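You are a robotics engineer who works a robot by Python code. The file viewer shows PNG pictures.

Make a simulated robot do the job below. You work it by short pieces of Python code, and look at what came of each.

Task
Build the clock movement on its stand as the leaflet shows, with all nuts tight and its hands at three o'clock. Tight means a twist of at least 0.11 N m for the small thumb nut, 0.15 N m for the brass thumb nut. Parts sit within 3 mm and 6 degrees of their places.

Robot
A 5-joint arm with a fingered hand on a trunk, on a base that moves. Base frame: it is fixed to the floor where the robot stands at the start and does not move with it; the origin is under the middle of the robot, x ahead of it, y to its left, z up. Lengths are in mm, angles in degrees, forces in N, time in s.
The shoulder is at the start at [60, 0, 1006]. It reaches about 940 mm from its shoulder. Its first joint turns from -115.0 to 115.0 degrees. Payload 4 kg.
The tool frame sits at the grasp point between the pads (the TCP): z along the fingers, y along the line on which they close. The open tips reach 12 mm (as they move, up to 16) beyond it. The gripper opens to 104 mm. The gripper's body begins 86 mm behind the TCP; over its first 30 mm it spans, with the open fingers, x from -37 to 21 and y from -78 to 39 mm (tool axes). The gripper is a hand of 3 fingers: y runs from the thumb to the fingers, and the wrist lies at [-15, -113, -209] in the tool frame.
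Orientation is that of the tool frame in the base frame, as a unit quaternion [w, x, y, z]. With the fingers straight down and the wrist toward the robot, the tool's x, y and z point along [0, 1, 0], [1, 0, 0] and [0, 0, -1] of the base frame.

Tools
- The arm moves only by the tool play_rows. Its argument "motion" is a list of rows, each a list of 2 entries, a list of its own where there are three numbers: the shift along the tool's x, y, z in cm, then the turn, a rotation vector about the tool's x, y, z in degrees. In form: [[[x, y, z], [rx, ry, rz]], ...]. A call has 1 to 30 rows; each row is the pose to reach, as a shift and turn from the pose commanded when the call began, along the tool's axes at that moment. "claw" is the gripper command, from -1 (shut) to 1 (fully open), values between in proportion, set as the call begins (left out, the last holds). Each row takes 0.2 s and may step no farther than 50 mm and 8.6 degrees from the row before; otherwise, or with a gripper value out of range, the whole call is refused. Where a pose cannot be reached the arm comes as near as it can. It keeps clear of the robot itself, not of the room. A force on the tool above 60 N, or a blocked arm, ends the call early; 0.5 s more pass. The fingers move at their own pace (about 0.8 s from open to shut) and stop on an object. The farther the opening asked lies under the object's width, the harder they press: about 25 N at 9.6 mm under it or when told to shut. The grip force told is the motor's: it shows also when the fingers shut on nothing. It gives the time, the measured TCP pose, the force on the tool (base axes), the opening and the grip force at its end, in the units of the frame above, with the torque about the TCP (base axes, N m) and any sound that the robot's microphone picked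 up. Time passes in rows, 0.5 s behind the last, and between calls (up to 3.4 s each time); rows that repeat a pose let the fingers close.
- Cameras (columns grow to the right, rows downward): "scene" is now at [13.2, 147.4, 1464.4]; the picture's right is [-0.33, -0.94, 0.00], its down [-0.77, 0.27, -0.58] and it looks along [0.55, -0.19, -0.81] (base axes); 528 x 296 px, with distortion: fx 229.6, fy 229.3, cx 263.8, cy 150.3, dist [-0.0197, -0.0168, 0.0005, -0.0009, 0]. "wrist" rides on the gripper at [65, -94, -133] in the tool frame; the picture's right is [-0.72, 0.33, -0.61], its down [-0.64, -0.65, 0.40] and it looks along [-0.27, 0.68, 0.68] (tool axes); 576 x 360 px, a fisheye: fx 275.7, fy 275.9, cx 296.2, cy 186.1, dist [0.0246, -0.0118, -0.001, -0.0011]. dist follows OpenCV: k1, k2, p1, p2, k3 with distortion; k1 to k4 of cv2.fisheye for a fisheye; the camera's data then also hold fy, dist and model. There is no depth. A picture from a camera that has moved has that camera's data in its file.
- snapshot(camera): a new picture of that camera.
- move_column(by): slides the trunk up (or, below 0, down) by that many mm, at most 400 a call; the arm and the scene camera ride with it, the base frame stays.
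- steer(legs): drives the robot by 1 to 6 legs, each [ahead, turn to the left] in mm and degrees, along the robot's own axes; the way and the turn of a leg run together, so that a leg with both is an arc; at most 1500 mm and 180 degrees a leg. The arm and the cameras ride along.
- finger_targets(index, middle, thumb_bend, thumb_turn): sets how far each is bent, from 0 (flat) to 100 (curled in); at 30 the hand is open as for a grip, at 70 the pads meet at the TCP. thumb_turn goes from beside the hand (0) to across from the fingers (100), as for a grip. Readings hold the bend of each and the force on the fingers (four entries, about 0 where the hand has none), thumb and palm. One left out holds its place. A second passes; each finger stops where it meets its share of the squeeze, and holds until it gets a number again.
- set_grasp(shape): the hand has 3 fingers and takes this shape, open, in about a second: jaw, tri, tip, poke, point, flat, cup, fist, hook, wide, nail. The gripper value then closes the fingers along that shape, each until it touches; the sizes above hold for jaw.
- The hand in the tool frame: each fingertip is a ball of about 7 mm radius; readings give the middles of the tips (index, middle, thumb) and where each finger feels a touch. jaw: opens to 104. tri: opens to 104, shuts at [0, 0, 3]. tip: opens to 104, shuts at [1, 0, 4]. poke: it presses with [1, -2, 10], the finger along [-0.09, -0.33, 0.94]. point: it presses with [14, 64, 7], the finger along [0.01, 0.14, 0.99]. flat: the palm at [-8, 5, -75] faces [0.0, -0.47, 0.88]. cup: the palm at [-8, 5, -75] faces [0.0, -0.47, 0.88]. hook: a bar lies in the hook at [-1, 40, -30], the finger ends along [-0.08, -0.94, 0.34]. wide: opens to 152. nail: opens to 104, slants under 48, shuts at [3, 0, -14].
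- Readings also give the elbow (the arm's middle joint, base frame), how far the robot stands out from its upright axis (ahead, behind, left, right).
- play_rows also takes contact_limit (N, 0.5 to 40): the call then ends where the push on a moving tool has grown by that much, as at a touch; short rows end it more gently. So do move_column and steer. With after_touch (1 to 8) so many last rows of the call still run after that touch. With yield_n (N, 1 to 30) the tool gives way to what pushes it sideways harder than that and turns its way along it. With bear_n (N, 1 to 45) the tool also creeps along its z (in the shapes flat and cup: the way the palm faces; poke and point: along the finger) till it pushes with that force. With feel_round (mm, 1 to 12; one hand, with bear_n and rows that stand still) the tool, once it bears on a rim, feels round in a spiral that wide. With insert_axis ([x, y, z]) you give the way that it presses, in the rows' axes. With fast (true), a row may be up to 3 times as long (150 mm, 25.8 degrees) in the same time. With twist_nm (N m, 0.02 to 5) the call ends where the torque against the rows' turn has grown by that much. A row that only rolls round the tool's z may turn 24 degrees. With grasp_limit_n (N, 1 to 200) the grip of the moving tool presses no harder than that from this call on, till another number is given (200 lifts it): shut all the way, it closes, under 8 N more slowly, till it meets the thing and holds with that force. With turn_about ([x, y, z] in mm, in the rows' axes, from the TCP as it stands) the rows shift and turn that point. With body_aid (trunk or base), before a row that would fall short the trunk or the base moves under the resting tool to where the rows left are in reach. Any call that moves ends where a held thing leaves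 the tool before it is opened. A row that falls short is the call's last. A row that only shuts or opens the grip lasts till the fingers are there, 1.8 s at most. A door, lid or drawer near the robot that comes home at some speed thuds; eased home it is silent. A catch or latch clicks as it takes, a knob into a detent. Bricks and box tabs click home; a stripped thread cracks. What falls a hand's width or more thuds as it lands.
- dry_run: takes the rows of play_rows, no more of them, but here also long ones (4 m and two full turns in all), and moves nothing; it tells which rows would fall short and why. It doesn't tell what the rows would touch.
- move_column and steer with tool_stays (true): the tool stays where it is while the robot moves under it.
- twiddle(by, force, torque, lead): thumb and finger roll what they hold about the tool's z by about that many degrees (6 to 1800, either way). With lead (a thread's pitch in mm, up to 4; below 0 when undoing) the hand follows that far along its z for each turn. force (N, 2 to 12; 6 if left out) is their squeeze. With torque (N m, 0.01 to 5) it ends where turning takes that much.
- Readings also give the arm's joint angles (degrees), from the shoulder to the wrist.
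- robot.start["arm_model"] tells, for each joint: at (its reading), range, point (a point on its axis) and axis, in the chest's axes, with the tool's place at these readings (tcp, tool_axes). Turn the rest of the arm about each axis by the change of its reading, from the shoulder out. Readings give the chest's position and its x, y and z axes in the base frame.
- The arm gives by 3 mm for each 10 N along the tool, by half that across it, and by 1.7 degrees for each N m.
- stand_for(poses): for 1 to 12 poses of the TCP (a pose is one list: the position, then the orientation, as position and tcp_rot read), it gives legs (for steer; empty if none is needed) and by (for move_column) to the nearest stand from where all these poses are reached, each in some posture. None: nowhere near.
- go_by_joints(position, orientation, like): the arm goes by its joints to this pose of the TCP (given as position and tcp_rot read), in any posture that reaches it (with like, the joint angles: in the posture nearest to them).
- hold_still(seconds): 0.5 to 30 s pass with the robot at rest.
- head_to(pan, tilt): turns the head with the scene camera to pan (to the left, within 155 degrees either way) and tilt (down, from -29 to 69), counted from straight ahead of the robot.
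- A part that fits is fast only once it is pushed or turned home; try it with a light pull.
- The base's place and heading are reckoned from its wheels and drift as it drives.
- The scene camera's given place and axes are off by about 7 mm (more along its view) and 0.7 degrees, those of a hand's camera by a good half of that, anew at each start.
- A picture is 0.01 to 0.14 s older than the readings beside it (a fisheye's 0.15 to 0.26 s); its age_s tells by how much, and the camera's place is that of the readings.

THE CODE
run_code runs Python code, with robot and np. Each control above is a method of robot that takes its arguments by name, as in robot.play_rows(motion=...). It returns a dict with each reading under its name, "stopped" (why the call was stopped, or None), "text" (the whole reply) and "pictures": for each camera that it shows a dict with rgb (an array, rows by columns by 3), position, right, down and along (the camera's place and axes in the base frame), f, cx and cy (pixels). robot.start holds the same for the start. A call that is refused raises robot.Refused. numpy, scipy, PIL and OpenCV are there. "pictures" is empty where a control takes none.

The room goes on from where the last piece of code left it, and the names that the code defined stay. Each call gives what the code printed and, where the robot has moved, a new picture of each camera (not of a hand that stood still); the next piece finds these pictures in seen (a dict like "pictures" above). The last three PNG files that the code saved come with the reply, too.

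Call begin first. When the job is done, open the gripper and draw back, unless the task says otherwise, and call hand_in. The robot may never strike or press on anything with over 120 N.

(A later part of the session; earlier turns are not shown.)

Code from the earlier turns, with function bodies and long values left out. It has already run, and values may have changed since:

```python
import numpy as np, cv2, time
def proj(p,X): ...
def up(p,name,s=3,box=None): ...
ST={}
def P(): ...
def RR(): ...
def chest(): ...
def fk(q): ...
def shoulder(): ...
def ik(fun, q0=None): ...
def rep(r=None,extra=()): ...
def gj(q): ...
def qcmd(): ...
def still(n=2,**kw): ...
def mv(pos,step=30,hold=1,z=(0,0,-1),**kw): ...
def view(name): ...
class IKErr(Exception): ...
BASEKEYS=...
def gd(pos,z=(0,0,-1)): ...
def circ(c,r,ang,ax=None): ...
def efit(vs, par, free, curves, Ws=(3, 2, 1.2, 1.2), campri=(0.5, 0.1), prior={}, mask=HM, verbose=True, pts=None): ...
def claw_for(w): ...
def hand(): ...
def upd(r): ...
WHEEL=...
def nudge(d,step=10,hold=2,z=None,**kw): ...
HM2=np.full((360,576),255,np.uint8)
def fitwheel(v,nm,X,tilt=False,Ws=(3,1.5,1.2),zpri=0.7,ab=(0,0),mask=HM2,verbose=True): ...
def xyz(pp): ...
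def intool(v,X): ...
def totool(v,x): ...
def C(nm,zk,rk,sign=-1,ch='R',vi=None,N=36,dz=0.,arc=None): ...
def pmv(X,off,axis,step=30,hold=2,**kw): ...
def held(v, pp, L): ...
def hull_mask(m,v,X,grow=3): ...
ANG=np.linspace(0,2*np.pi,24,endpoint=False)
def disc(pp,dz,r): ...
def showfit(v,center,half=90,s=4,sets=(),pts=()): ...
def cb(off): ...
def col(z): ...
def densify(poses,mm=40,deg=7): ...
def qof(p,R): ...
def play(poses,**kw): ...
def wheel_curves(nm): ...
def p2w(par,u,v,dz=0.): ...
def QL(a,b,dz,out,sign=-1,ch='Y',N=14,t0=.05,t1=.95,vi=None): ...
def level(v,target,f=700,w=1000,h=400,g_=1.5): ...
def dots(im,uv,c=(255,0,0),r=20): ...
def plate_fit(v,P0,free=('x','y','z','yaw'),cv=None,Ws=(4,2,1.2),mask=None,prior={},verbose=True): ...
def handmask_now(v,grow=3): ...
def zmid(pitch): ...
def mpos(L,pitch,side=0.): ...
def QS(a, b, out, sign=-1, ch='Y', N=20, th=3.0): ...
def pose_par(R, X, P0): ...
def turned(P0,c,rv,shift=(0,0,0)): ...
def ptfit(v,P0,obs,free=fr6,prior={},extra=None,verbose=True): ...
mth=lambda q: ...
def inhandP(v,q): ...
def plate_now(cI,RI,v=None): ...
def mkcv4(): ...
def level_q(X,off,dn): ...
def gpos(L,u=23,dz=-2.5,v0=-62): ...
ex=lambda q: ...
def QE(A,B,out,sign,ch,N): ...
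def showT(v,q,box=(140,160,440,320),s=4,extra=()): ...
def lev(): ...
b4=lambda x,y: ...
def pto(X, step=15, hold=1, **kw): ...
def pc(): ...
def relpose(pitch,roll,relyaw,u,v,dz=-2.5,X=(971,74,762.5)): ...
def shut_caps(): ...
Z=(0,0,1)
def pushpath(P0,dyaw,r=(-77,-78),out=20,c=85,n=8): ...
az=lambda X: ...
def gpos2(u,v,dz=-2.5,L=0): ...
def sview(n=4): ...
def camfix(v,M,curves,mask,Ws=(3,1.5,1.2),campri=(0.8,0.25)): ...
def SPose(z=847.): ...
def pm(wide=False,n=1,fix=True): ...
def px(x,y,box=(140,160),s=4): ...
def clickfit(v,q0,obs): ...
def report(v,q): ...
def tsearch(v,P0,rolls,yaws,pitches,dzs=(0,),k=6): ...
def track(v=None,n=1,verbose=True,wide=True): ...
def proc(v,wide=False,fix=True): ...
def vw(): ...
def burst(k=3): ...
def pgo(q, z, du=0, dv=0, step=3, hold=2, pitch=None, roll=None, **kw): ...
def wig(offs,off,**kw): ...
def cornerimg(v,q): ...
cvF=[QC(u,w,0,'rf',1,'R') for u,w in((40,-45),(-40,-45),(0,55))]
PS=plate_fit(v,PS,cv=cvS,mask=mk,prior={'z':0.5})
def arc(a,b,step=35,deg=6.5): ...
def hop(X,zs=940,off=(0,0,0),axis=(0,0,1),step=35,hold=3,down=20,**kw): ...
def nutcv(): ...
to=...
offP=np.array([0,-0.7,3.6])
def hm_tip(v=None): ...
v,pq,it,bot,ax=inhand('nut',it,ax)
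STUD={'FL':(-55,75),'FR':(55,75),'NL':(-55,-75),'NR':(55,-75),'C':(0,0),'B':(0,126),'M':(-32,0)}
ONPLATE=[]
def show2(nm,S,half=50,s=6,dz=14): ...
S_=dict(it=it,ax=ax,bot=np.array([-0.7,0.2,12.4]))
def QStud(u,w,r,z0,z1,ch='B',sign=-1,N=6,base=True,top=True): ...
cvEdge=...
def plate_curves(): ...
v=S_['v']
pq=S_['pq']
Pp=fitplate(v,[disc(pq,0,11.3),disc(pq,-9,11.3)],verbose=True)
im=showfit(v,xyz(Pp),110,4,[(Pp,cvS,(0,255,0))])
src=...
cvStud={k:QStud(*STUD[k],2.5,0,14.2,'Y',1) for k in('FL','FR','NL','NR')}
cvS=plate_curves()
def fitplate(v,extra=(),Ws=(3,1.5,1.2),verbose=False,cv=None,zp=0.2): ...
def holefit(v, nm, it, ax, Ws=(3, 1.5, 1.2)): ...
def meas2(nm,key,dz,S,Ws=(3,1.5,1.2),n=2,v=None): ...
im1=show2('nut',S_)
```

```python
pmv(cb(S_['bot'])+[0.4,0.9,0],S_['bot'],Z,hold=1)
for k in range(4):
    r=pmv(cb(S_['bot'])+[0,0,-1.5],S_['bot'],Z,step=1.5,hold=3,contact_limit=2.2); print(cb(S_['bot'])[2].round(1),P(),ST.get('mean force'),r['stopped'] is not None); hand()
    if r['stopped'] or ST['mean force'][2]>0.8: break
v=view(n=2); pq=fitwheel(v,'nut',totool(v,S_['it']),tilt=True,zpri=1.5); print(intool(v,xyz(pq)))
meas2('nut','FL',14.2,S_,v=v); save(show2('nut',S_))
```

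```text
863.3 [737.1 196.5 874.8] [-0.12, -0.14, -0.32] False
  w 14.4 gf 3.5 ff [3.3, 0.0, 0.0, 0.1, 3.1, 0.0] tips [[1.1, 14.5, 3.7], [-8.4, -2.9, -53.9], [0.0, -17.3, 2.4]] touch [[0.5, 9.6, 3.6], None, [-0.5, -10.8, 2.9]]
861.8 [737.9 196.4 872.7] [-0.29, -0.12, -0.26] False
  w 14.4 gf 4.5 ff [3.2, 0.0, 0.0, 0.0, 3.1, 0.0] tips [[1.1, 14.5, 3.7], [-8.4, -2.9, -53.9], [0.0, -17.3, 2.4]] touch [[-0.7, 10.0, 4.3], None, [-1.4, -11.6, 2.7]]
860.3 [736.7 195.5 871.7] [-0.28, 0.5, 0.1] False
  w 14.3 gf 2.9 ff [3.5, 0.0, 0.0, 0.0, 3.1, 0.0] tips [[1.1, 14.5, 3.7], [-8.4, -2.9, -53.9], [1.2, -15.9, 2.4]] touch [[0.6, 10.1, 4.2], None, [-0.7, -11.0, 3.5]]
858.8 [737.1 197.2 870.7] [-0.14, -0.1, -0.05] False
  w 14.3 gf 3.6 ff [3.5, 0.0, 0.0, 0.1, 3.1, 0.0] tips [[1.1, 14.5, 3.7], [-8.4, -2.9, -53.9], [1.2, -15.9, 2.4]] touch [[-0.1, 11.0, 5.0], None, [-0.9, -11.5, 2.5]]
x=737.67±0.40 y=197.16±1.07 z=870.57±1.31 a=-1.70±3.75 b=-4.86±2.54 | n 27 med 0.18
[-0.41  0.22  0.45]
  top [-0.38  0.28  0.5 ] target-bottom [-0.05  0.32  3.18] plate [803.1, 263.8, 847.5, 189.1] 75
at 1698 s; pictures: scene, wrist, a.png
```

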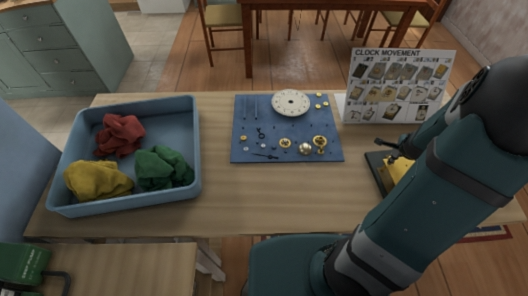

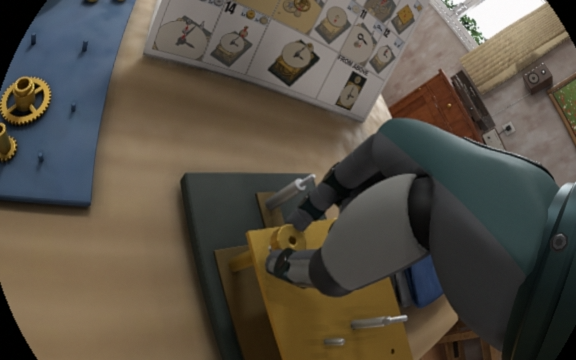

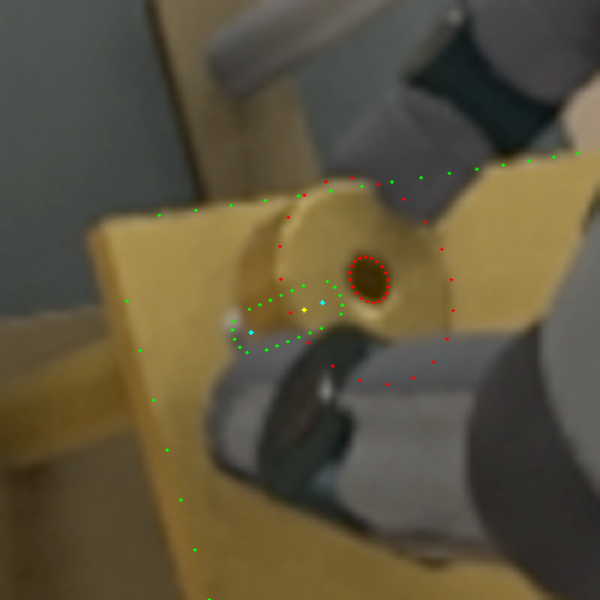

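```python
for k in range(5):
    r=pmv(cb(S_['bot'])+[0,0,-1.0],S_['bot'],Z,step=1.5,hold=4,contact_limit=2.5); print(cb(S_['bot'])[2].round(1),P(),ST.get('mean force'),r['stopped'] is not None); hand()
    if r['stopped'] or ST['mean force'][2]>0.8: break
v=view(n=2); pq=fitwheel(v,'nut',totool(v,S_['it']),tilt=True,zpri=1.5); print(intool(v,xyz(pq)))
meas2('nut','FL',14.2,S_,v=v); save(show2('nut',S_))
```

```text
857.8 [738.1 195.4 869.1] [-0.97, 0.3, -0.24] False
  w 14.2 gf 3.8 ff [4.1, 0.1, 0.0, 0.1, 2.9, 0.1] tips [[1.1, 14.5, 3.7], [-8.4, -2.9, -53.9], [1.2, -15.9, 2.4]] touch [[0.0, 11.1, 3.9], None, [-1.0, -9.7, 2.9]]
856.8 [737.9 195.8 868.4] [-0.79, 0.12, -0.35] False
  w 14.2 gf 3.9 ff [3.9, 0.1, 0.1, 0.1, 2.9, 0.0] tips [[1.1, 14.5, 3.7], [-8.4, -2.9, -53.9], [1.2, -15.9, 2.4]] touch [[-0.4, 9.6, 4.5], None, [-1.4, -10.3, 2.7]]
855.8 [737.1 196.6 867.2] [-1.01, 1.1, 0.12] False
  w 14.1 gf 3.9 ff [4.3, 0.0, 0.0, 0.0, 2.7, 0.0] tips [[1.1, 14.5, 3.7], [-8.4, -2.9, -53.9], [1.2, -15.9, 2.4]] touch [[0.7, 10.2, 4.1], None, [-1.3, -10.3, 3.1]]
854.8 [738.5 195.5 865.4] [-0.54, 0.28, -0.02] False
  w 14.1 gf 3.3 ff [3.8, 0.1, 0.1, 0.0, 3.1, 0.0] tips [[1.1, 14.5, 3.7], [-8.4, -2.9, -53.9], [1.2, -15.9, 2.4]] touch [[-0.5, 10.1, 4.3], None, [-0.7, -10.2, 3.1]]
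853.8 [738.4 195.9 865.1] [0.35, -0.06, -0.25] False
  w 14.1 gf 3.4 ff [3.5, 0.0, 0.1, 0.1, 3.3, 0.1] tips [[1.1, 14.5, 3.7], [-8.4, -2.9, -53.9], [1.2, -15.9, 2.4]] touch [[-0.5, 10.2, 3.7], None, [-0.7, -9.8, 2.7]]
x=738.33±0.40 y=196.38±1.08 z=865.51±1.33 a=-3.76±2.48 b=-1.67±2.58 | n 29 med 0.21
[-0.31  0.13  0.21]
  top [-0.46  0.36  0.5 ] target-bottom [ 0.06 -0.44  8.52] plate [803.8, 262.6, 847.5, 189.2] 81
at 1704 s; pictures: scene, wrist, a.png
```

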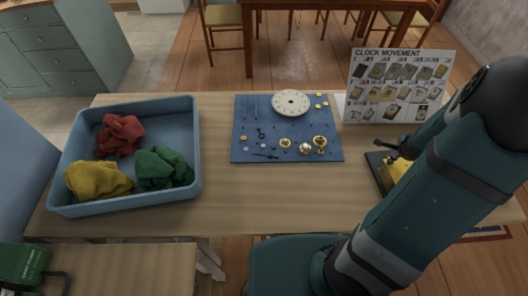

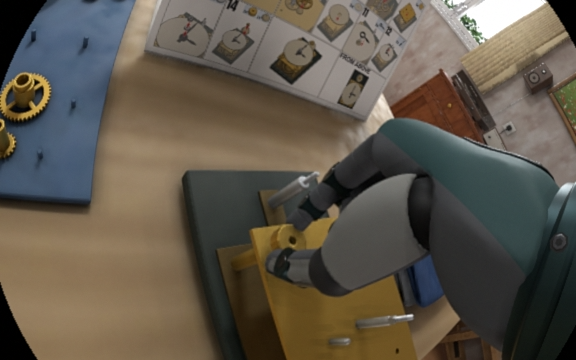

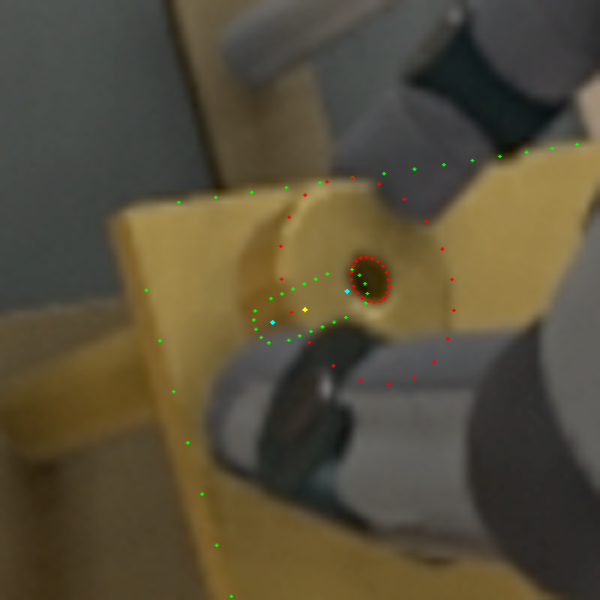

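```python
for k in range(6):
    r=pmv(cb(S_['bot'])+[0,0,-1.0],S_['bot'],Z,step=1.5,hold=4,contact_limit=2.5); print(cb(S_['bot'])[2].round(1),P(),ST.get('mean force'),r['stopped'] is not None); hand()
    if r['stopped'] or ST['mean force'][2]>0.8: break
v=view(n=2); pq=fitwheel(v,'nut',totool(v,S_['it']),tilt=True,zpri=1.5); print(intool(v,xyz(pq)))
meas2('nut','FL',14.2,S_,v=v); save(show2('nut',S_))
```

```text
852.8 [737.  195.6 864. ] [-0.17, -0.23, -0.56] False
  w 14.1 gf 3.5 ff [3.5, 0.1, 0.1, 0.1, 3.4, 0.0] tips [[1.1, 14.5, 3.7], [-8.4, -2.9, -53.9], [1.2, -15.9, 2.4]] touch [[0.3, 10.3, 4.0], None, [-0.8, -9.7, 3.2]]
851.8 [737.5 196.1 862.6] [-0.23, 0.29, -0.39] False
  w 14.1 gf 3.5 ff [3.5, 0.0, 0.1, 0.1, 3.2, 0.0] tips [[1.1, 14.5, 3.7], [-8.4, -2.9, -53.9], [1.2, -15.9, 2.4]] touch [[-0.3, 9.7, 4.6], None, [-0.7, -10.0, 3.6]]
850.8 [737.5 196.1 862.6] [-0.3, 0.04, -0.16] False
  w 14.1 gf 3.3 ff [3.6, 0.1, 0.0, 0.0, 3.3, 0.0] tips [[1.1, 14.5, 3.7], [-8.4, -2.9, -53.9], [1.2, -15.9, 2.4]] touch [[0.3, 9.8, 3.1], None, [-1.8, -10.1, 2.7]]
849.8 [737.2 195.3 861.7] [-0.93, 0.1, -0.52] False
  w 13.7 gf 4.1 ff [3.8, 0.1, 0.0, 0.0, 2.9, 0.0] tips [[1.1, 14.5, 3.7], [-8.4, -2.9, -53.9], [1.2, -15.9, 2.4]] touch [[-0.1, 10.1, 3.9], None, [-0.8, -9.7, 2.9]]
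848.8 [736.7 196.7 860.5] [-1.77, -0.08, 0.73] False
  w 16.0 gf 5.5 ff [5.9, 0.1, 0.0, 0.1, 3.8, 0.1] tips [[0.1, 14.9, 4.1], [-7.6, -3.1, -56.1], [1.2, -15.9, 2.4]] touch [[0.0, 10.6, 4.2], None, [-0.5, -10.2, 3.0]]
847.8 [736.4 196.6 860. ] [-1.52, 0.3, 2.07] False
  w 16.8 gf 5.4 ff [5.8, 0.1, 0.0, 0.0, 4.1, 0.0] tips [[0.1, 14.9, 4.1], [-7.7, -3.3, -56.9], [1.2, -15.9, 2.4]] touch [[0.5, 10.4, 4.3], None, [-1.1, -10.6, 3.0]]
x=736.33±0.47 y=198.51±1.13 z=860.25±1.36 a=-8.51±3.35 b=-3.93±2.40 | n 18 med 0.23
[-1.16  1.99 -0.08]
  top [-1.87  2.14  0.5 ] target-bottom [ 0.48 -2.87 13.87] plate [802.7, 262.6, 847.3, 189.1] 72
at 1712 s; pictures: scene, wrist, a.png
```

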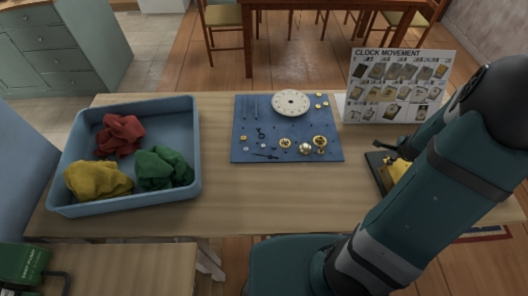

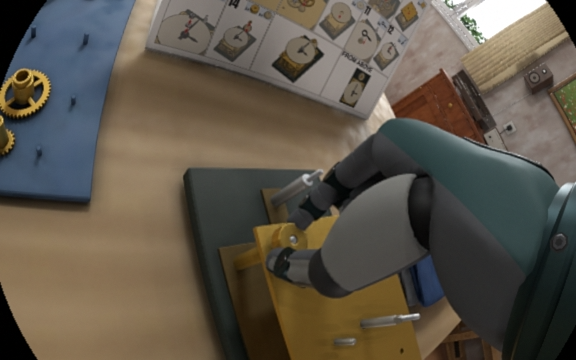

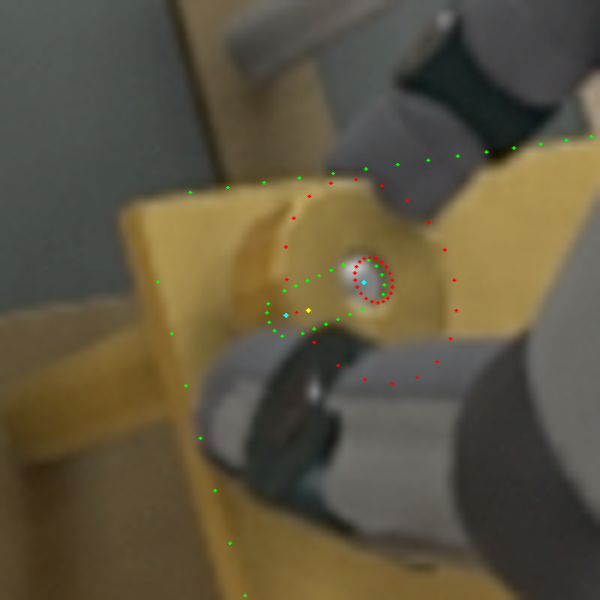

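```python
Xnut=P().copy()
nudge([0,0,0.7],hold=1); still(4,claw=claw_for(32)); hand(); nudge([0,0,30],step=8,hold=0)
X=p2w(PS,*STUD['FL'],8)
mv([800,80,880],hold=0); mv([800,80,790],hold=3); v=view(n=3); print(v['position']-X)
im,to,back=level(v,X,f=5000,w=1000,h=700,g_=1.4)
for dz in (0,4,13,14.2): dots(im,to(circ(p2w(PS,*STUD['FL'],dz),11 if dz<14 else 2.5,ANG)),(255,0,0),20)
save(im)
```

```text
w 31.9 gf 0.2 ff [0.0, 0.1, 0.0, 0.0, 0.0, 0.0] tips [[0.1, 23.2, 4.2], [-9.3, -4.1, -47.8], [0.1, -23.8, 3.2]] touch None
Traceback (most recent call last):
  File "code248", line 4, in <module>
    mv([800,80,880],hold=0); mv([800,80,790],hold=3); v=view(n=3); print(v['position']-X)
    ~~^^^^^^^^^^^^^^^^^^^^^
IKErr: [775.24 126.48 884.42] 3.1 [ 33.05   1.8  147.    -5.45  -0.06]
at 1715 s; pictures: scene, wrist
```

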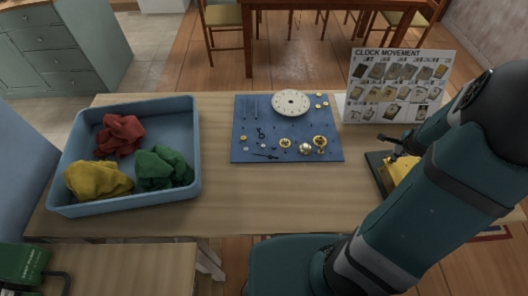

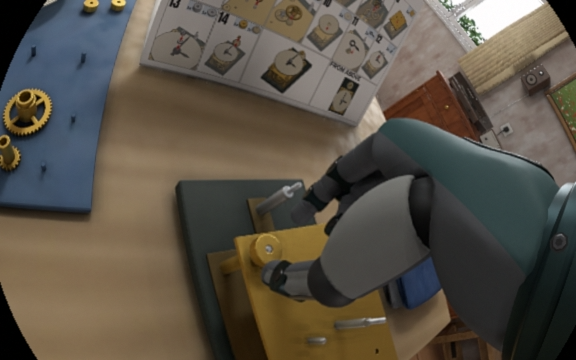

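```python
nudge([0,0,40],step=20,hold=0); col(1200); gd(P())
X=p2w(PS,*STUD['FL'],8)
hop([740,70,800],zs=930); v=view(n=3); print(v['position']-X,proj(v,X))
im,to,back=level(v,X,f=5000,w=1000,h=700,g_=1.4)
for dz in (0,4,13,14.2): dots(im,to(circ(p2w(PS,*STUD['FL'],dz),11 if dz<14 else 2.5,ANG)),(255,0,0),20)
save(im)
```

```text
Traceback (most recent call last):
  File "code249", line 3, in <module>
    hop([740,70,800],zs=930); v=view(n=3); print(v['position']-X,proj(v,X))
    ~~~^^^^^^^^^^^^^^^^^^^^^
IKErr: [740.  70. 930.] 0.0 [ 23.1   26.69 145.75 -29.44   0.  ]
at 1719 s; pictures: scene, wrist
```

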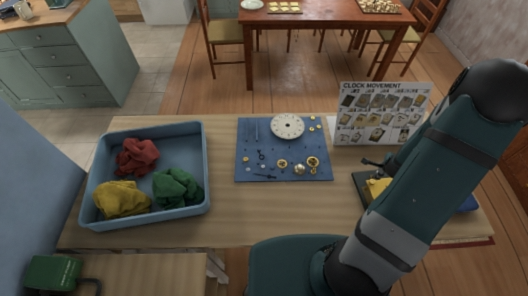

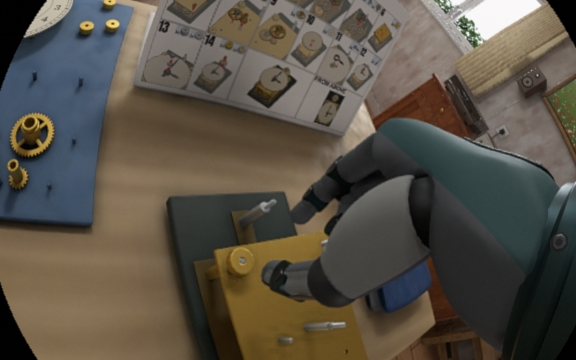

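```python
X=p2w(PS,*STUD['FL'],13)
hop(X+[20,25,25],zs=885); v=view(n=3); vN0=v
Pp=fitplate(v,[circ(X,12,ANG),circ(X-[0,0,12],12,ANG)],verbose=True)
im,to,back=level(v,X-[0,0,5],f=4500,w=900,h=800,g_=1.4)
for dz,r,c in ((0,11,(0,255,0)),(4,11,(0,255,255)),(13,11,(255,0,0)),(14.2,2.5,(255,0,0))): dots(im,to(circ(p2w(Pp,*STUD['FL'],dz),r,ANG)),c,24)
save(im)
```

```text
x=803.25±0.08 y=262.36±0.15 z=847.46±0.15 yaw=189.17±0.07 | n 115 med 0.44
at 1720 s; pictures: scene, wrist, a.png
```

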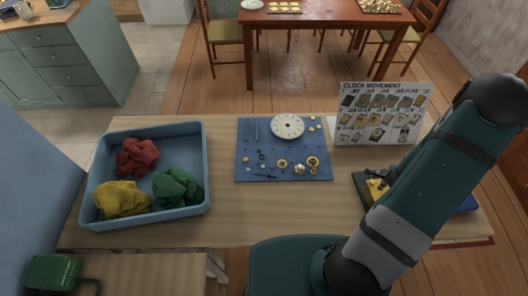

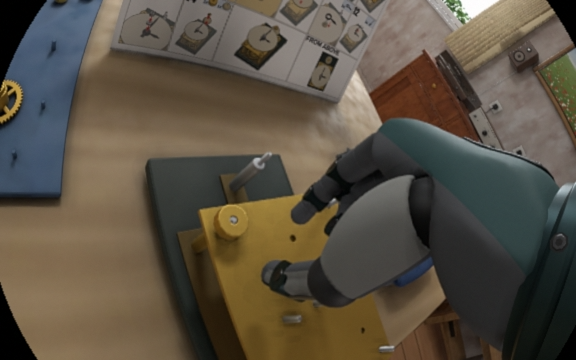

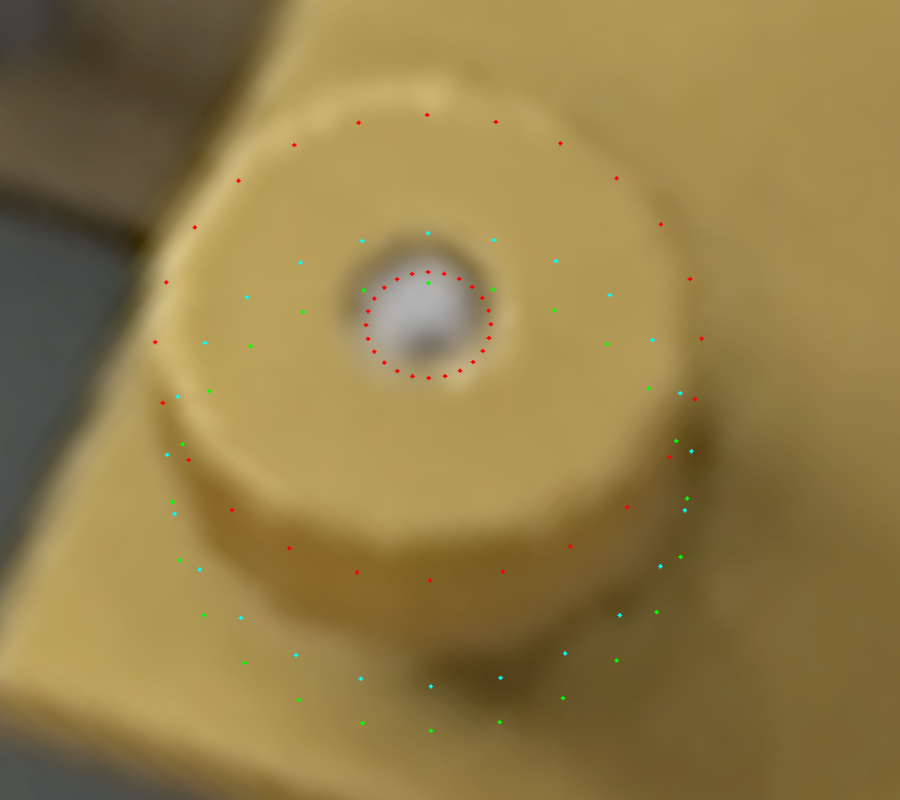

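```python
PS.update(x=803.2,y=262.4,yaw=189.15)
Xs=p2w(PS,*STUD['FL'],0); Xs[2]=861.5
mv(Xs+[0,0,22],hold=0); r=mv(Xs,step=5,hold=3,contact_limit=2.5); rep(); hand(); print(Xnut)
v=view(n=2); im1=up(v,None,6,(245,195,345,295))
r=upd(robot.twiddle(by=360,force=6,torque=0.2,lead=0.3)); print(r['text'][:1500])
v=view(n=2); save(gain(np.hstack([im1,up(v,None,6,(245,195,345,295))]),1.3))
```

```text
pos [737.5 195.7 860. ] z [-0. -0. -1.] yawY 143.9 F [0.9, -0.1, 0.1] M [-0.01, -0.02, 0.02] w 32.1 gf 0.0 stop: None
  w 32.1 gf 0.0 ff [0.0, 0.1, 0.1, 0.0, 0.0, 0.1] tips [[0.1, 23.2, 4.2], [-9.3, -4.1, -47.8], [0.1, -23.8, 3.2]] touch None
[736.4 196.6 860. ]
clock: 1744.0
position: [737.7, 195.6, 859.9]
tcp_rot: [-0.001, -0.453, 0.891, -0.001]
ft_force: [-0.3, -0.2, 0.6]
mean force: [-1.38, 0.47, 0.04]
moment: [-0.02, 0.02, -0.01]
grip_width: 25.7
grip_force: 0.1
shape: tip
bend: [60.0, 94.0, 61.0, 100.0]
finger forces: [0.0, 0.1, 0.0, 0.0, 0.0, 0.0]
fingertips: [[4.5, 18.9, 4.0], [-8.6, -1.3, -49.5], [-4.3, -19.8, 2.9]]
joint angles: [38.4, 44.6, 0.0, 131.1, 0.0, -32.7, 0.1]
elbow: [889.6, 105.1, 1418.4]
trunk travel left (down, up): [-718.0, 272.0]
robot x, y, heading: [1162.3, -47.8, -177.7]
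stands out: [460.0, 286.0, 326.0, 326.0]
chest position: [1163.3, -50.0, 1204.4]
chest axes: [[-0.9992, -0.0388, 0.0], [0.0388, -0.9992, 0.0], [0.0, 0.0, 1.0]]
head pan, tilt: [-0.1, 55.0]
fingers rolled: 357.0
strokes: 9
at 1744 s; pictures: scene, wrist, a.png
```

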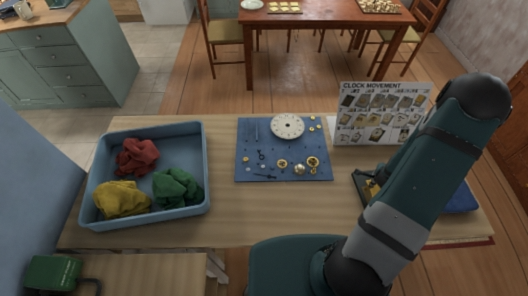

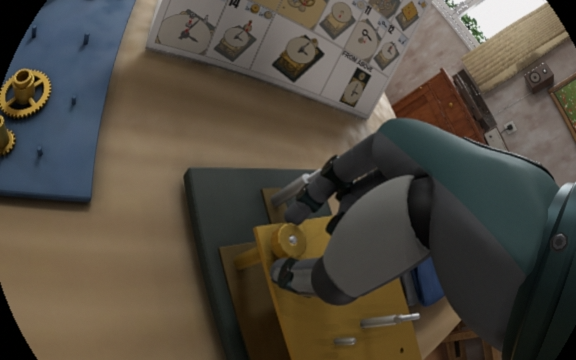

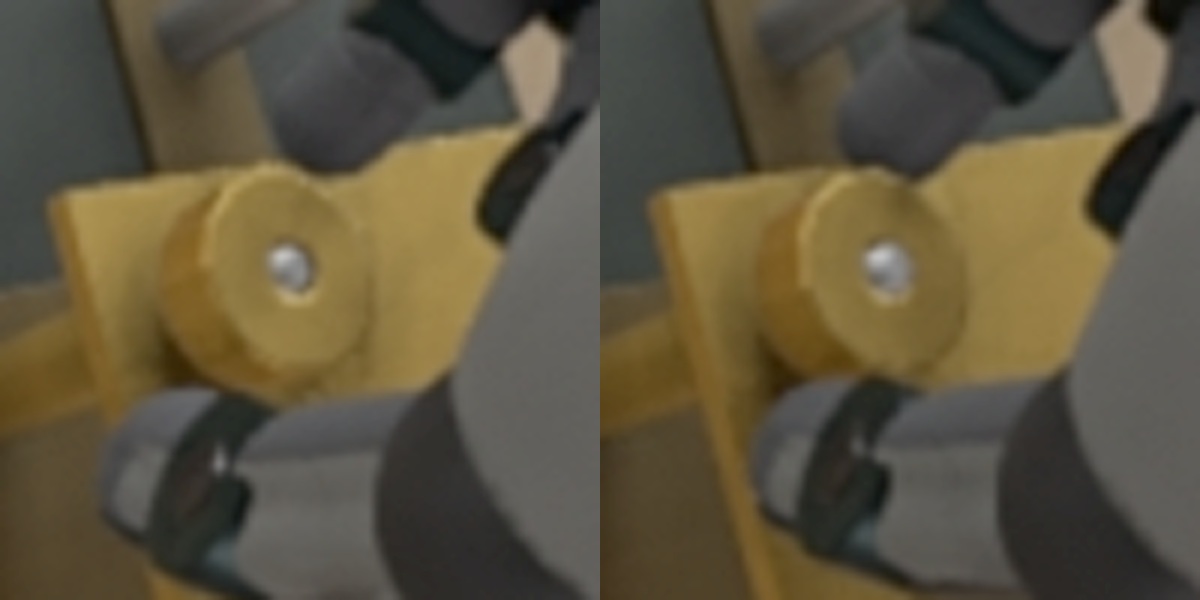

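```python
def tw(**kw):
    r=upd(robot.twiddle(**kw)); print({k:r[k] for k in r if k not in BASEKEYS or k in('stopped','clock','position','mean force','moment')}); return r
ST['cmd']=(ST['cmd'][0]-[0,0,0.3],ST['cmd'][1])
nudge([0,0,0.6],hold=1)
r=tw(by=1080,force=6,torque=0.2,lead=0.1)
v=view(n=2); save(gain(np.hstack([im1,up(v,None,6,(245,195,345,295))]),1.3))
```

```text
{'stopped': 'it turns too hard, or the strokes slip, at about 0.06 N m', 'clock': 1803.4, 'position': [735.3, 192.1, 867.7], 'moment': [0.0, 0.0, 0.0], 'fingers rolled': 553.0, 'strokes': 13}
at 1803 s; pictures: scene, wrist, a.png
```

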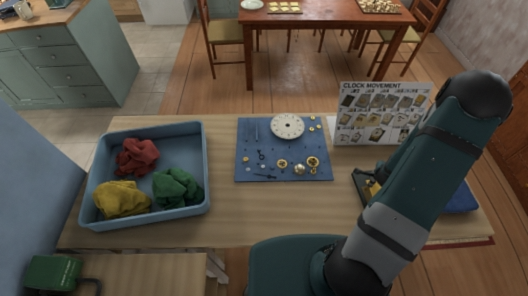

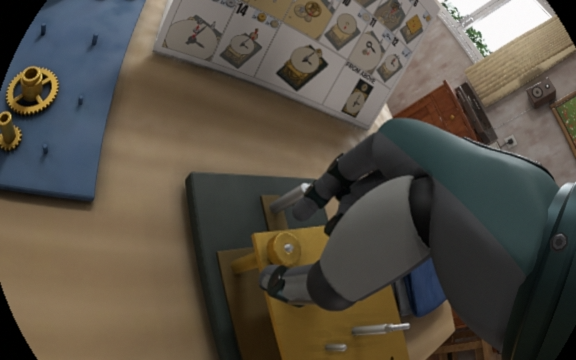

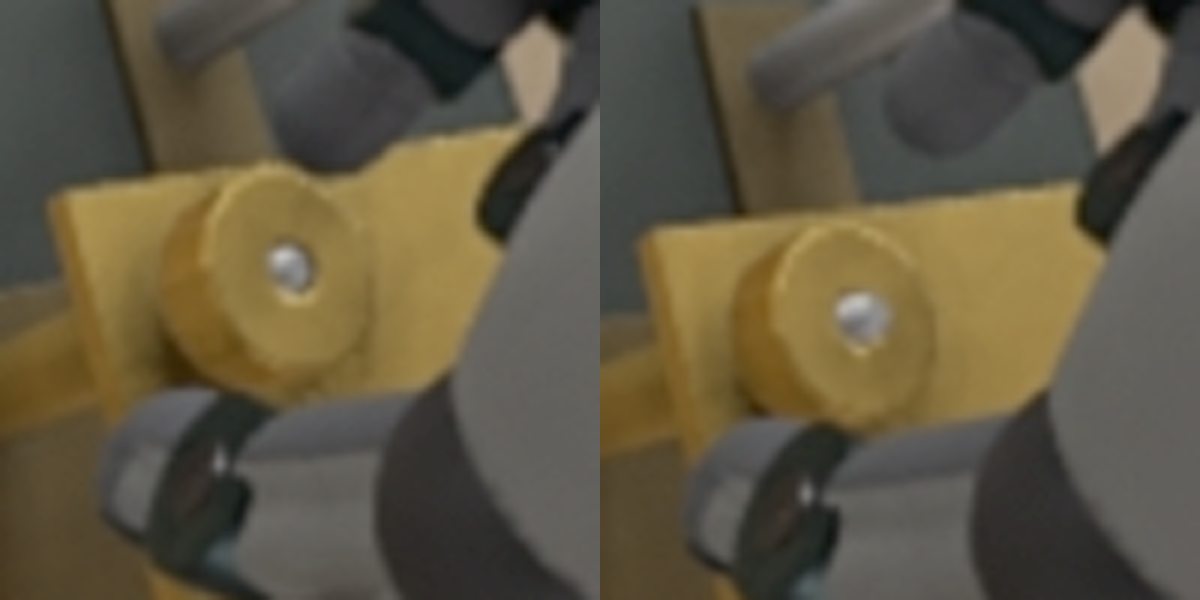

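```python
src='''
def yawpose(X,off,psi,pitch=0.):
    # tool point off at X, pinch line level (or pitched), its heading turned by psi from the arm's azimuth (+ = counter-clockwise from above)
    X=np.array(X,float); off=np.array(off,float); S=shoulder(); A=np.arctan2(X[1]-S[1],X[0]-S[0])+np.radians(psi); c,Cc=chest(); d=Cc.T@(X-c)-[60,0,0]
    y=np.array([np.cos(A)*np.cos(np.radians(pitch)),np.sin(A)*np.cos(np.radians(pitch)),np.sin(np.radians(pitch))])
    q,e=ik(lambda p,R,q: np.r_[p+R@off-X,300*(R[:,1]-y)],[np.clip(-np.degrees(np.arctan2(d[1],d[0])),-110,110),30,90,20,0])
    if e>1.0 or q[2]>145.5 or q[2]<6 or q[1]<-17: raise IKErr(f'{X} {e:.1f} {q}')
    return fk(q)
def torque(X,n=3):
    T=[];F=[]
    for i in range(n):
        upd(robot.hold_still(seconds=0.5)); f=np.array(ST['mean force']); T.append(np.array(ST['moment'])+np.cross((P()-X)/1000,f)); F.append(f)
    return np.mean(T,0),np.mean(F,0)
'''
open('lib45.py','w').write(src); exec(src)
ST['cmd']=(P(),RR()); still(2,claw=claw_for(34)); gd(P()+[0,0,12])
Xs=p2w(PS,*STUD['FL'],0); Xs[2]=857.4
ps=densify([yawpose(Xs+[0,0,20],offP,14)]); play(ps+ps[-1:]); print(qcmd(),ST['cmd'][1][:,2])
ps=[yawpose(Xs+[0,0,dz],offP,14) for dz in(15,10,6,3,0,0,0)]; r=play(ps,contact_limit=2.5); rep(); hand()
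T0,F0=torque(Xs); print(T0,F0)
v=view(n=2); im1=up(v,None,6,(245,195,345,295))
still(6,claw=-1,grasp_limit_n=20); hand(); print(torque(Xs,2))
v=view(n=2); save(gain(np.hstack([im1,up(v,None,6,(245,195,345,295))]),1.3))
```

```text
[ 36.78  39.73 133.23 -31.37 -18.05] [ 0.07  0.18 -0.98]
pos [737.2 195.6 861.9] z [ 0.07  0.18 -0.98] yawY 159.6 F [0.1, -0.9, 0.5] M [0.02, -0.02, -0.02] w 31.8 gf 0.1 stop: None
  w 31.8 gf 0.1 ff [0.0, 0.0, 0.1, 0.0, 0.0, 0.1] tips [[1.3, 23.8, 5.0], [-9.0, -3.4, -47.6], [0.4, -24.5, 3.3]] touch None
[-0.   -0.01 -0.  ] [-0.02  0.19  0.02]
  w 15.3 gf 20.0 ff [17.8, 0.0, 0.1, 0.0, 17.6, 0.0] tips [[1.2, 14.2, 3.7], [-8.9, -3.6, -58.1], [1.5, -15.5, 3.7]] touch [[-0.4, 10.0, 4.1], None, [0.8, -11.4, 5.2]]
(array([ 0.  ,  0.  , -0.02]), array([-0.93, -2.6 , -0.01]))
at 1813 s; pictures: scene, wrist, a.png
```

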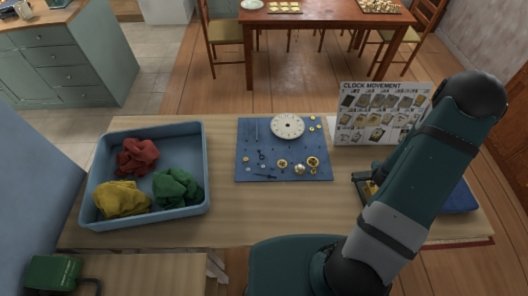

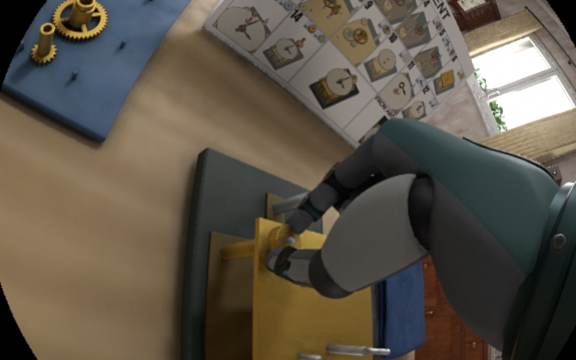

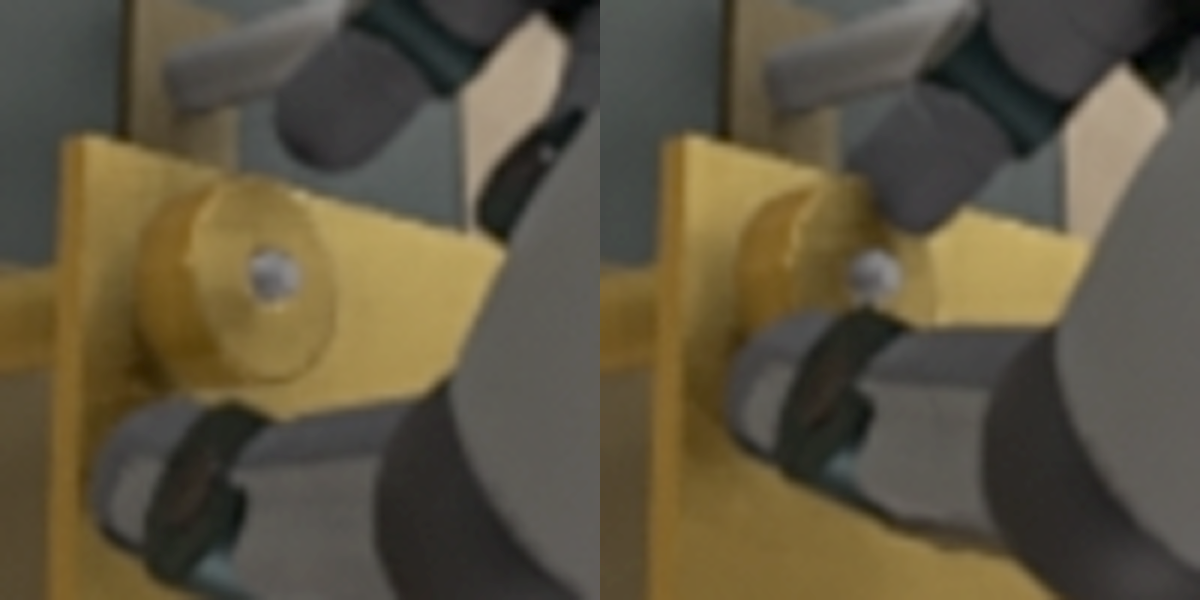

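```python
for psi in (10,6,2,-2,-6,-10,-14):
    r=play([yawpose(Xs,offP,psi)]*2); T,F=torque(Xs,2); print(psi,T.round(3),F.round(1),ST['fingertips'][0],ST['fingertips'][2],ST['finger forces'][0],ST['finger forces'][4],[k for k in r if k not in BASEKEYS])
    if abs(T[2])>0.22: break
hand()
v=view(n=2); save(gain(np.hstack([im1,up(v,None,6,(245,195,345,295))]),1.3))
```

```text
10 [ 0.01 -0.   -0.04] [-0.5 -2.1  0.1] [1.2, 14.2, 3.7] [-0.7, -15.0, 2.8] 17.9 17.4 ['touch']
6 [ 0.02 -0.04  0.06] [-2.6 -3.5  0.1] [1.2, 14.2, 3.7] [-1.1, -15.2, 1.7] 19.3 17.3 ['touch']
2 [-0.01  0.    0.07] [-3.1 -3.4  0.1] [1.2, 14.2, 3.7] [-1.4, -15.9, 2.6] 19.3 16.9 ['touch']
-2 [ 0.   -0.04  0.09] [-2.7 -3.5  0.4] [0.8, 12.7, 3.2] [-0.2, -15.4, 2.6] 19.6 16.9 ['touch']
-6 [-0.04  0.02  0.06] [-3.4 -2.6  7.8] [0.7, 10.0, 1.9] [2.6, -9.8, 0.9] 21.3 28.0 ['touch']
-10 [-0.01 -0.02 -0.05] [ 2.9 -3.4 12.6] [2.5, -3.7, 0.4] [-3.8, -11.4, 3.3] 0.1 0.0 []
  OFF from cmd [ 2.17 -0.64  5.94]
-14 [-0.02 -0.11 -0.08] [ 2.8 -5.2 13. ] [4.4, -4.8, 0.3] [-5.9, -5.4, 1.6] 0.0 24.5 []
  w 0.1 gf 19.9 ff [0.0, 0.0, 0.0, 0.0, 24.5, 0.1] tips [[4.4, -4.8, 0.3], [-7.5, -3.2, -58.1], [-5.9, -5.4, 1.6]] touch [None, None, [-4.8, -5.6, 4.3]]
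at 1825 s; pictures: scene, wrist, a.png
```

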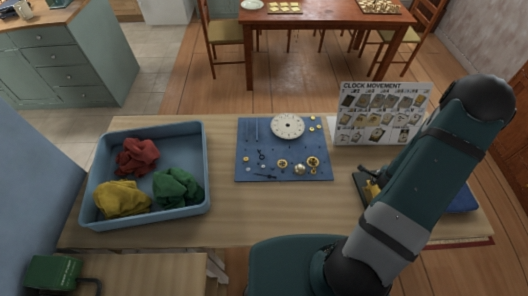

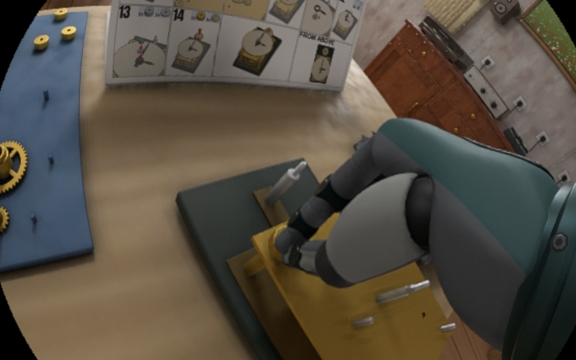

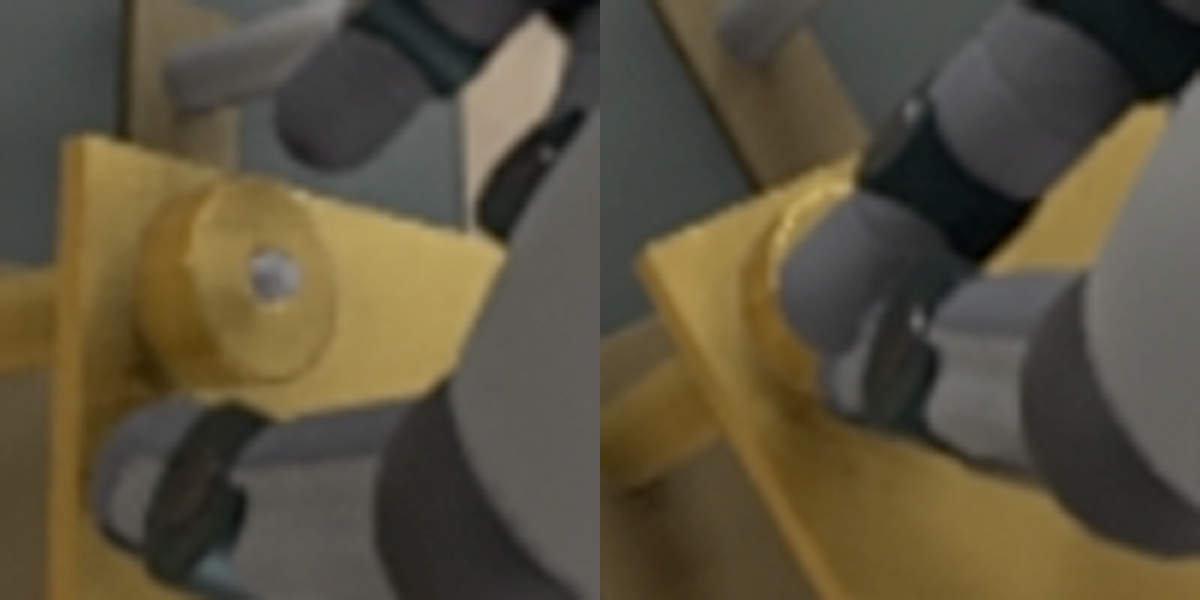

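```python
ps=densify([yawpose(Xs+[0,0,dz],offP,-14) for dz in(8,16)]); play(ps); still(4,claw=claw_for(30))
ps=densify([yawpose(Xs+[0,0,16],offP,p) for p in(-7,0,7,14)]); play(ps)
ps=[yawpose(Xs+[0,0,dz],offP,14) for dz in(10,6,3,1,0,-1,-2,-3,-4,-4)]; r=play(ps,contact_limit=2.2); rep(); hand(); print(cb(offP))
v=view(n=2); save(gain(np.hstack([im1,up(v,None,6,(245,195,345,295))]),1.3))
```

```text
extra: {'stopped in row 2': 'the held thing left the tool; the commanded pose is now the measured one'}
pos [736.7 193.6 858.4] z [ 0.07  0.17 -0.98] yawY 159.8 F [-0.2, 0.1, 0.5] M [0.01, -0.07, 0.01] w 29.3 gf 0.0 stop: None
  w 29.3 gf 0.0 ff [0.0, 0.0, 0.0, 0.0, 0.3, 0.0] tips [[0.2, 22.0, 4.7], [-7.6, -3.8, -46.3], [0.3, -23.2, 2.9]] touch [None, None, [0.9, -25.3, 11.8]]
[737.9  196.17 853.4 ]
at 1832 s; pictures: scene, wrist, a.png
```

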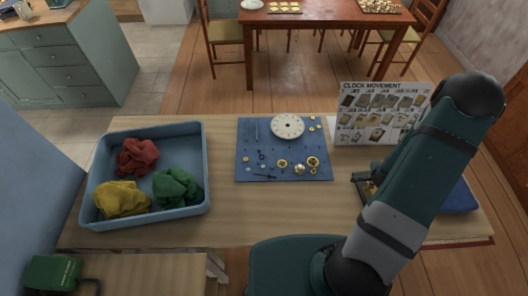

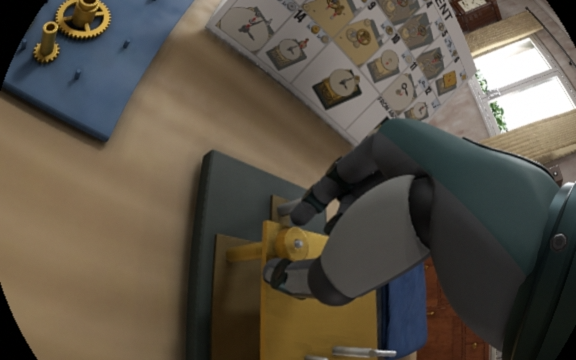

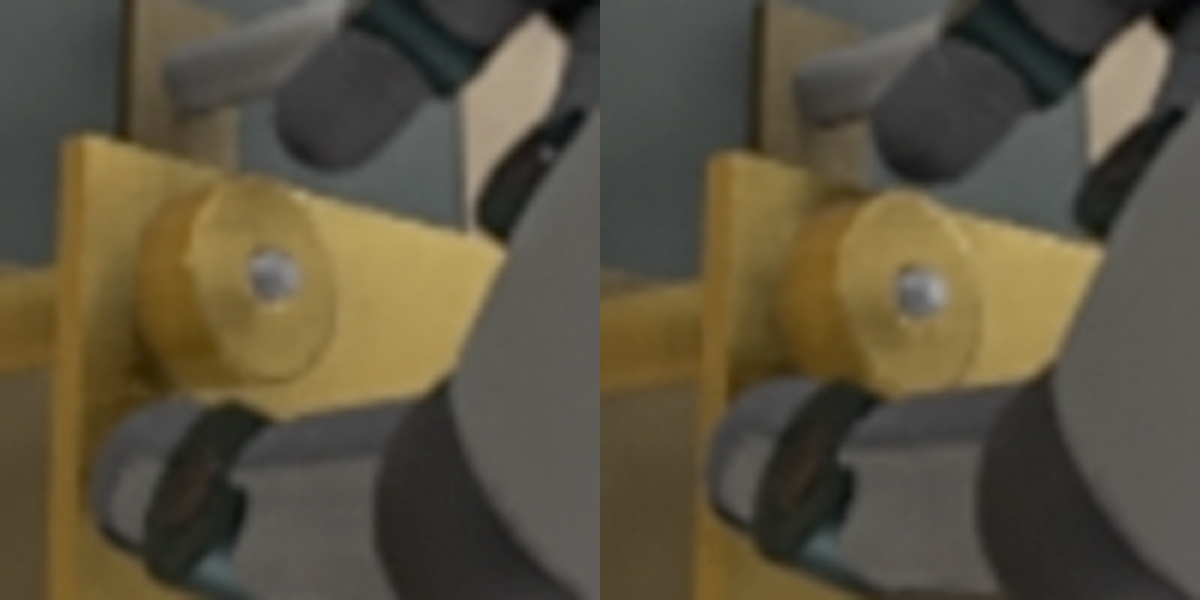

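```python
src='''
def sync(pose):
    gj(qof(*pose)); ST['cmd_lost']=False
def turn_steps(Xs,psis,Tmax,off=offP,n=2):
    best=0
    for psi in psis:
        r=play([yawpose(Xs,off,psi)]*2); T,F=torque(Xs,n); best=max(best,T[2])
        print(psi,'T',T.round(3),'F',F.round(1),ST['fingertips'][0],ST['fingertips'][2],[ST['finger forces'][i] for i in(0,1,4)],ST.get('touch'),[k for k in r if k not in BASEKEYS and k!='touch'])
        if T[2]>Tmax or F[2]>9 or r['stopped']: break
    return best,psi
'''
open('lib46.py','w').write(src); exec(src)
Xs[2]=854.6
play(densify([yawpose(Xs+[0,0,14],offP,14)])); sync(yawpose(Xs+[0,0,14],offP,14))
ps=[yawpose(Xs+[0,0,dz],offP,14) for dz in(9,5,2,0,0,0)]; r=play(ps,contact_limit=3); rep(); hand()
still(6,claw=-1,grasp_limit_n=20); hand(); print(torque(Xs,1))
turn_steps(Xs,(10,6,2,-2,-6,-10,-14),0.22)
v=view(n=2); save(gain(np.hstack([im1,up(v,None,6,(245,195,345,295))]),1.3))
```

```text
extra: {'stopped in row 6': "the force on the tool changed by as much as was asked; the commanded pose now lies on the row's line, as far a"}
pos [737.2 196.4 857.6] z [ 0.07  0.18 -0.98] yawY 160.0 F [-0.2, 0.1, 0.8] M [-0.01, -0.02, 0.0] w 29.4 gf 0.0 stop: stopped in row 6: the force on the tool changed by as much as was asked; the commanded pose now lies on the row's line, as far along as the tool got
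  w 29.4 gf 0.0 ff [0.0, 0.1, 0.1, 0.0, 0.5, 0.1] tips [[0.2, 22.0, 4.7], [-7.6, -3.8, -46.3], [0.3, -23.2, 2.9]] touch [None, None, [2.6, -26.2, 12.1]]
  w 15.6 gf 9.7 ff [9.5, 0.0, 0.0, 0.0, 9.7, 0.0] tips [[-0.4, 13.2, 4.8], [-7.5, -3.0, -57.4], [-0.1, -16.4, 2.5]] touch [[0.2, 9.0, 3.7], None, [-1.2, -10.2, 3.4]]
(array([ 0.01,  0.01, -0.01]), array([-1.57, -0.4 ,  1.1 ]))
10 T [ 0.   -0.03  0.05] F [-0.4 -1.7  0.5] [1.2, 13.4, 3.6] [0.3, -15.9, 2.8] [8.9, 0.0, 9.4] [[-1.0, 9.3, 4.0], None, [-1.1, -10.4, 3.6]] []
6 T [0.03 0.02 0.04] F [-1.5 -0.8  0.6] [1.9, 12.4, 3.9] [-0.8, -14.6, 3.6] [15.1, 0.0, 14.0] [[1.0, 8.3, 5.0], None, [-1.0, -9.3, 2.3]] []
2 T [-0.14  0.07  0.2 ] F [-10.4 -20.4  -0.1] [2.9, 6.0, 2.0] [-4.1, -12.5, 2.6] [41.3, 0.1, 17.4] [[-0.7, 6.4, 6.3], None, [-4.6, -8.4, 1.6]] []
  OFF from cmd [-3.04 -5.89 -1.9 ]
-2 T [-0.07  0.04  0.11] F [-14.3 -17.    0.2] [2.3, 3.4, 1.7] [7.1, 0.0, -1.6] [32.6, 0.0, 0.0] [[0.5, 2.9, 4.3], None, None] []
  OFF from cmd [-4.78 -3.76 -0.3 ]
-6 T [-0.05  0.08  0.09] F [-13.2 -12.2   0.7] [2.1, 2.6, 4.0] [5.2, -3.8, 3.5] [15.1, 0.0, 5.8] [[-1.6, 5.7, 5.5], None, [-0.6, -2.5, 2.3]] []
  OFF from cmd [-5.04 -3.01 -0.68]
-10 T [0.03 0.05 0.07] F [-11.2 -13.4   0.9] [2.9, 1.3, 3.2] [5.5, -2.6, 3.6] [0.1, 0.0, 0.1] None []
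  extra: {'stopped in row 2': 'the held thing left the tool; the commanded pose is now the measured one'}
-14 T [-0.01 -0.01  0.03] F [-3.1 -5.6  0.2] [2.2, 1.7, 2.3] [6.0, -3.9, 3.1] [0.0, 0.1, 0.0] None ['stopped in row 2']
at 1850 s; pictures: scene, wrist, a.png
```

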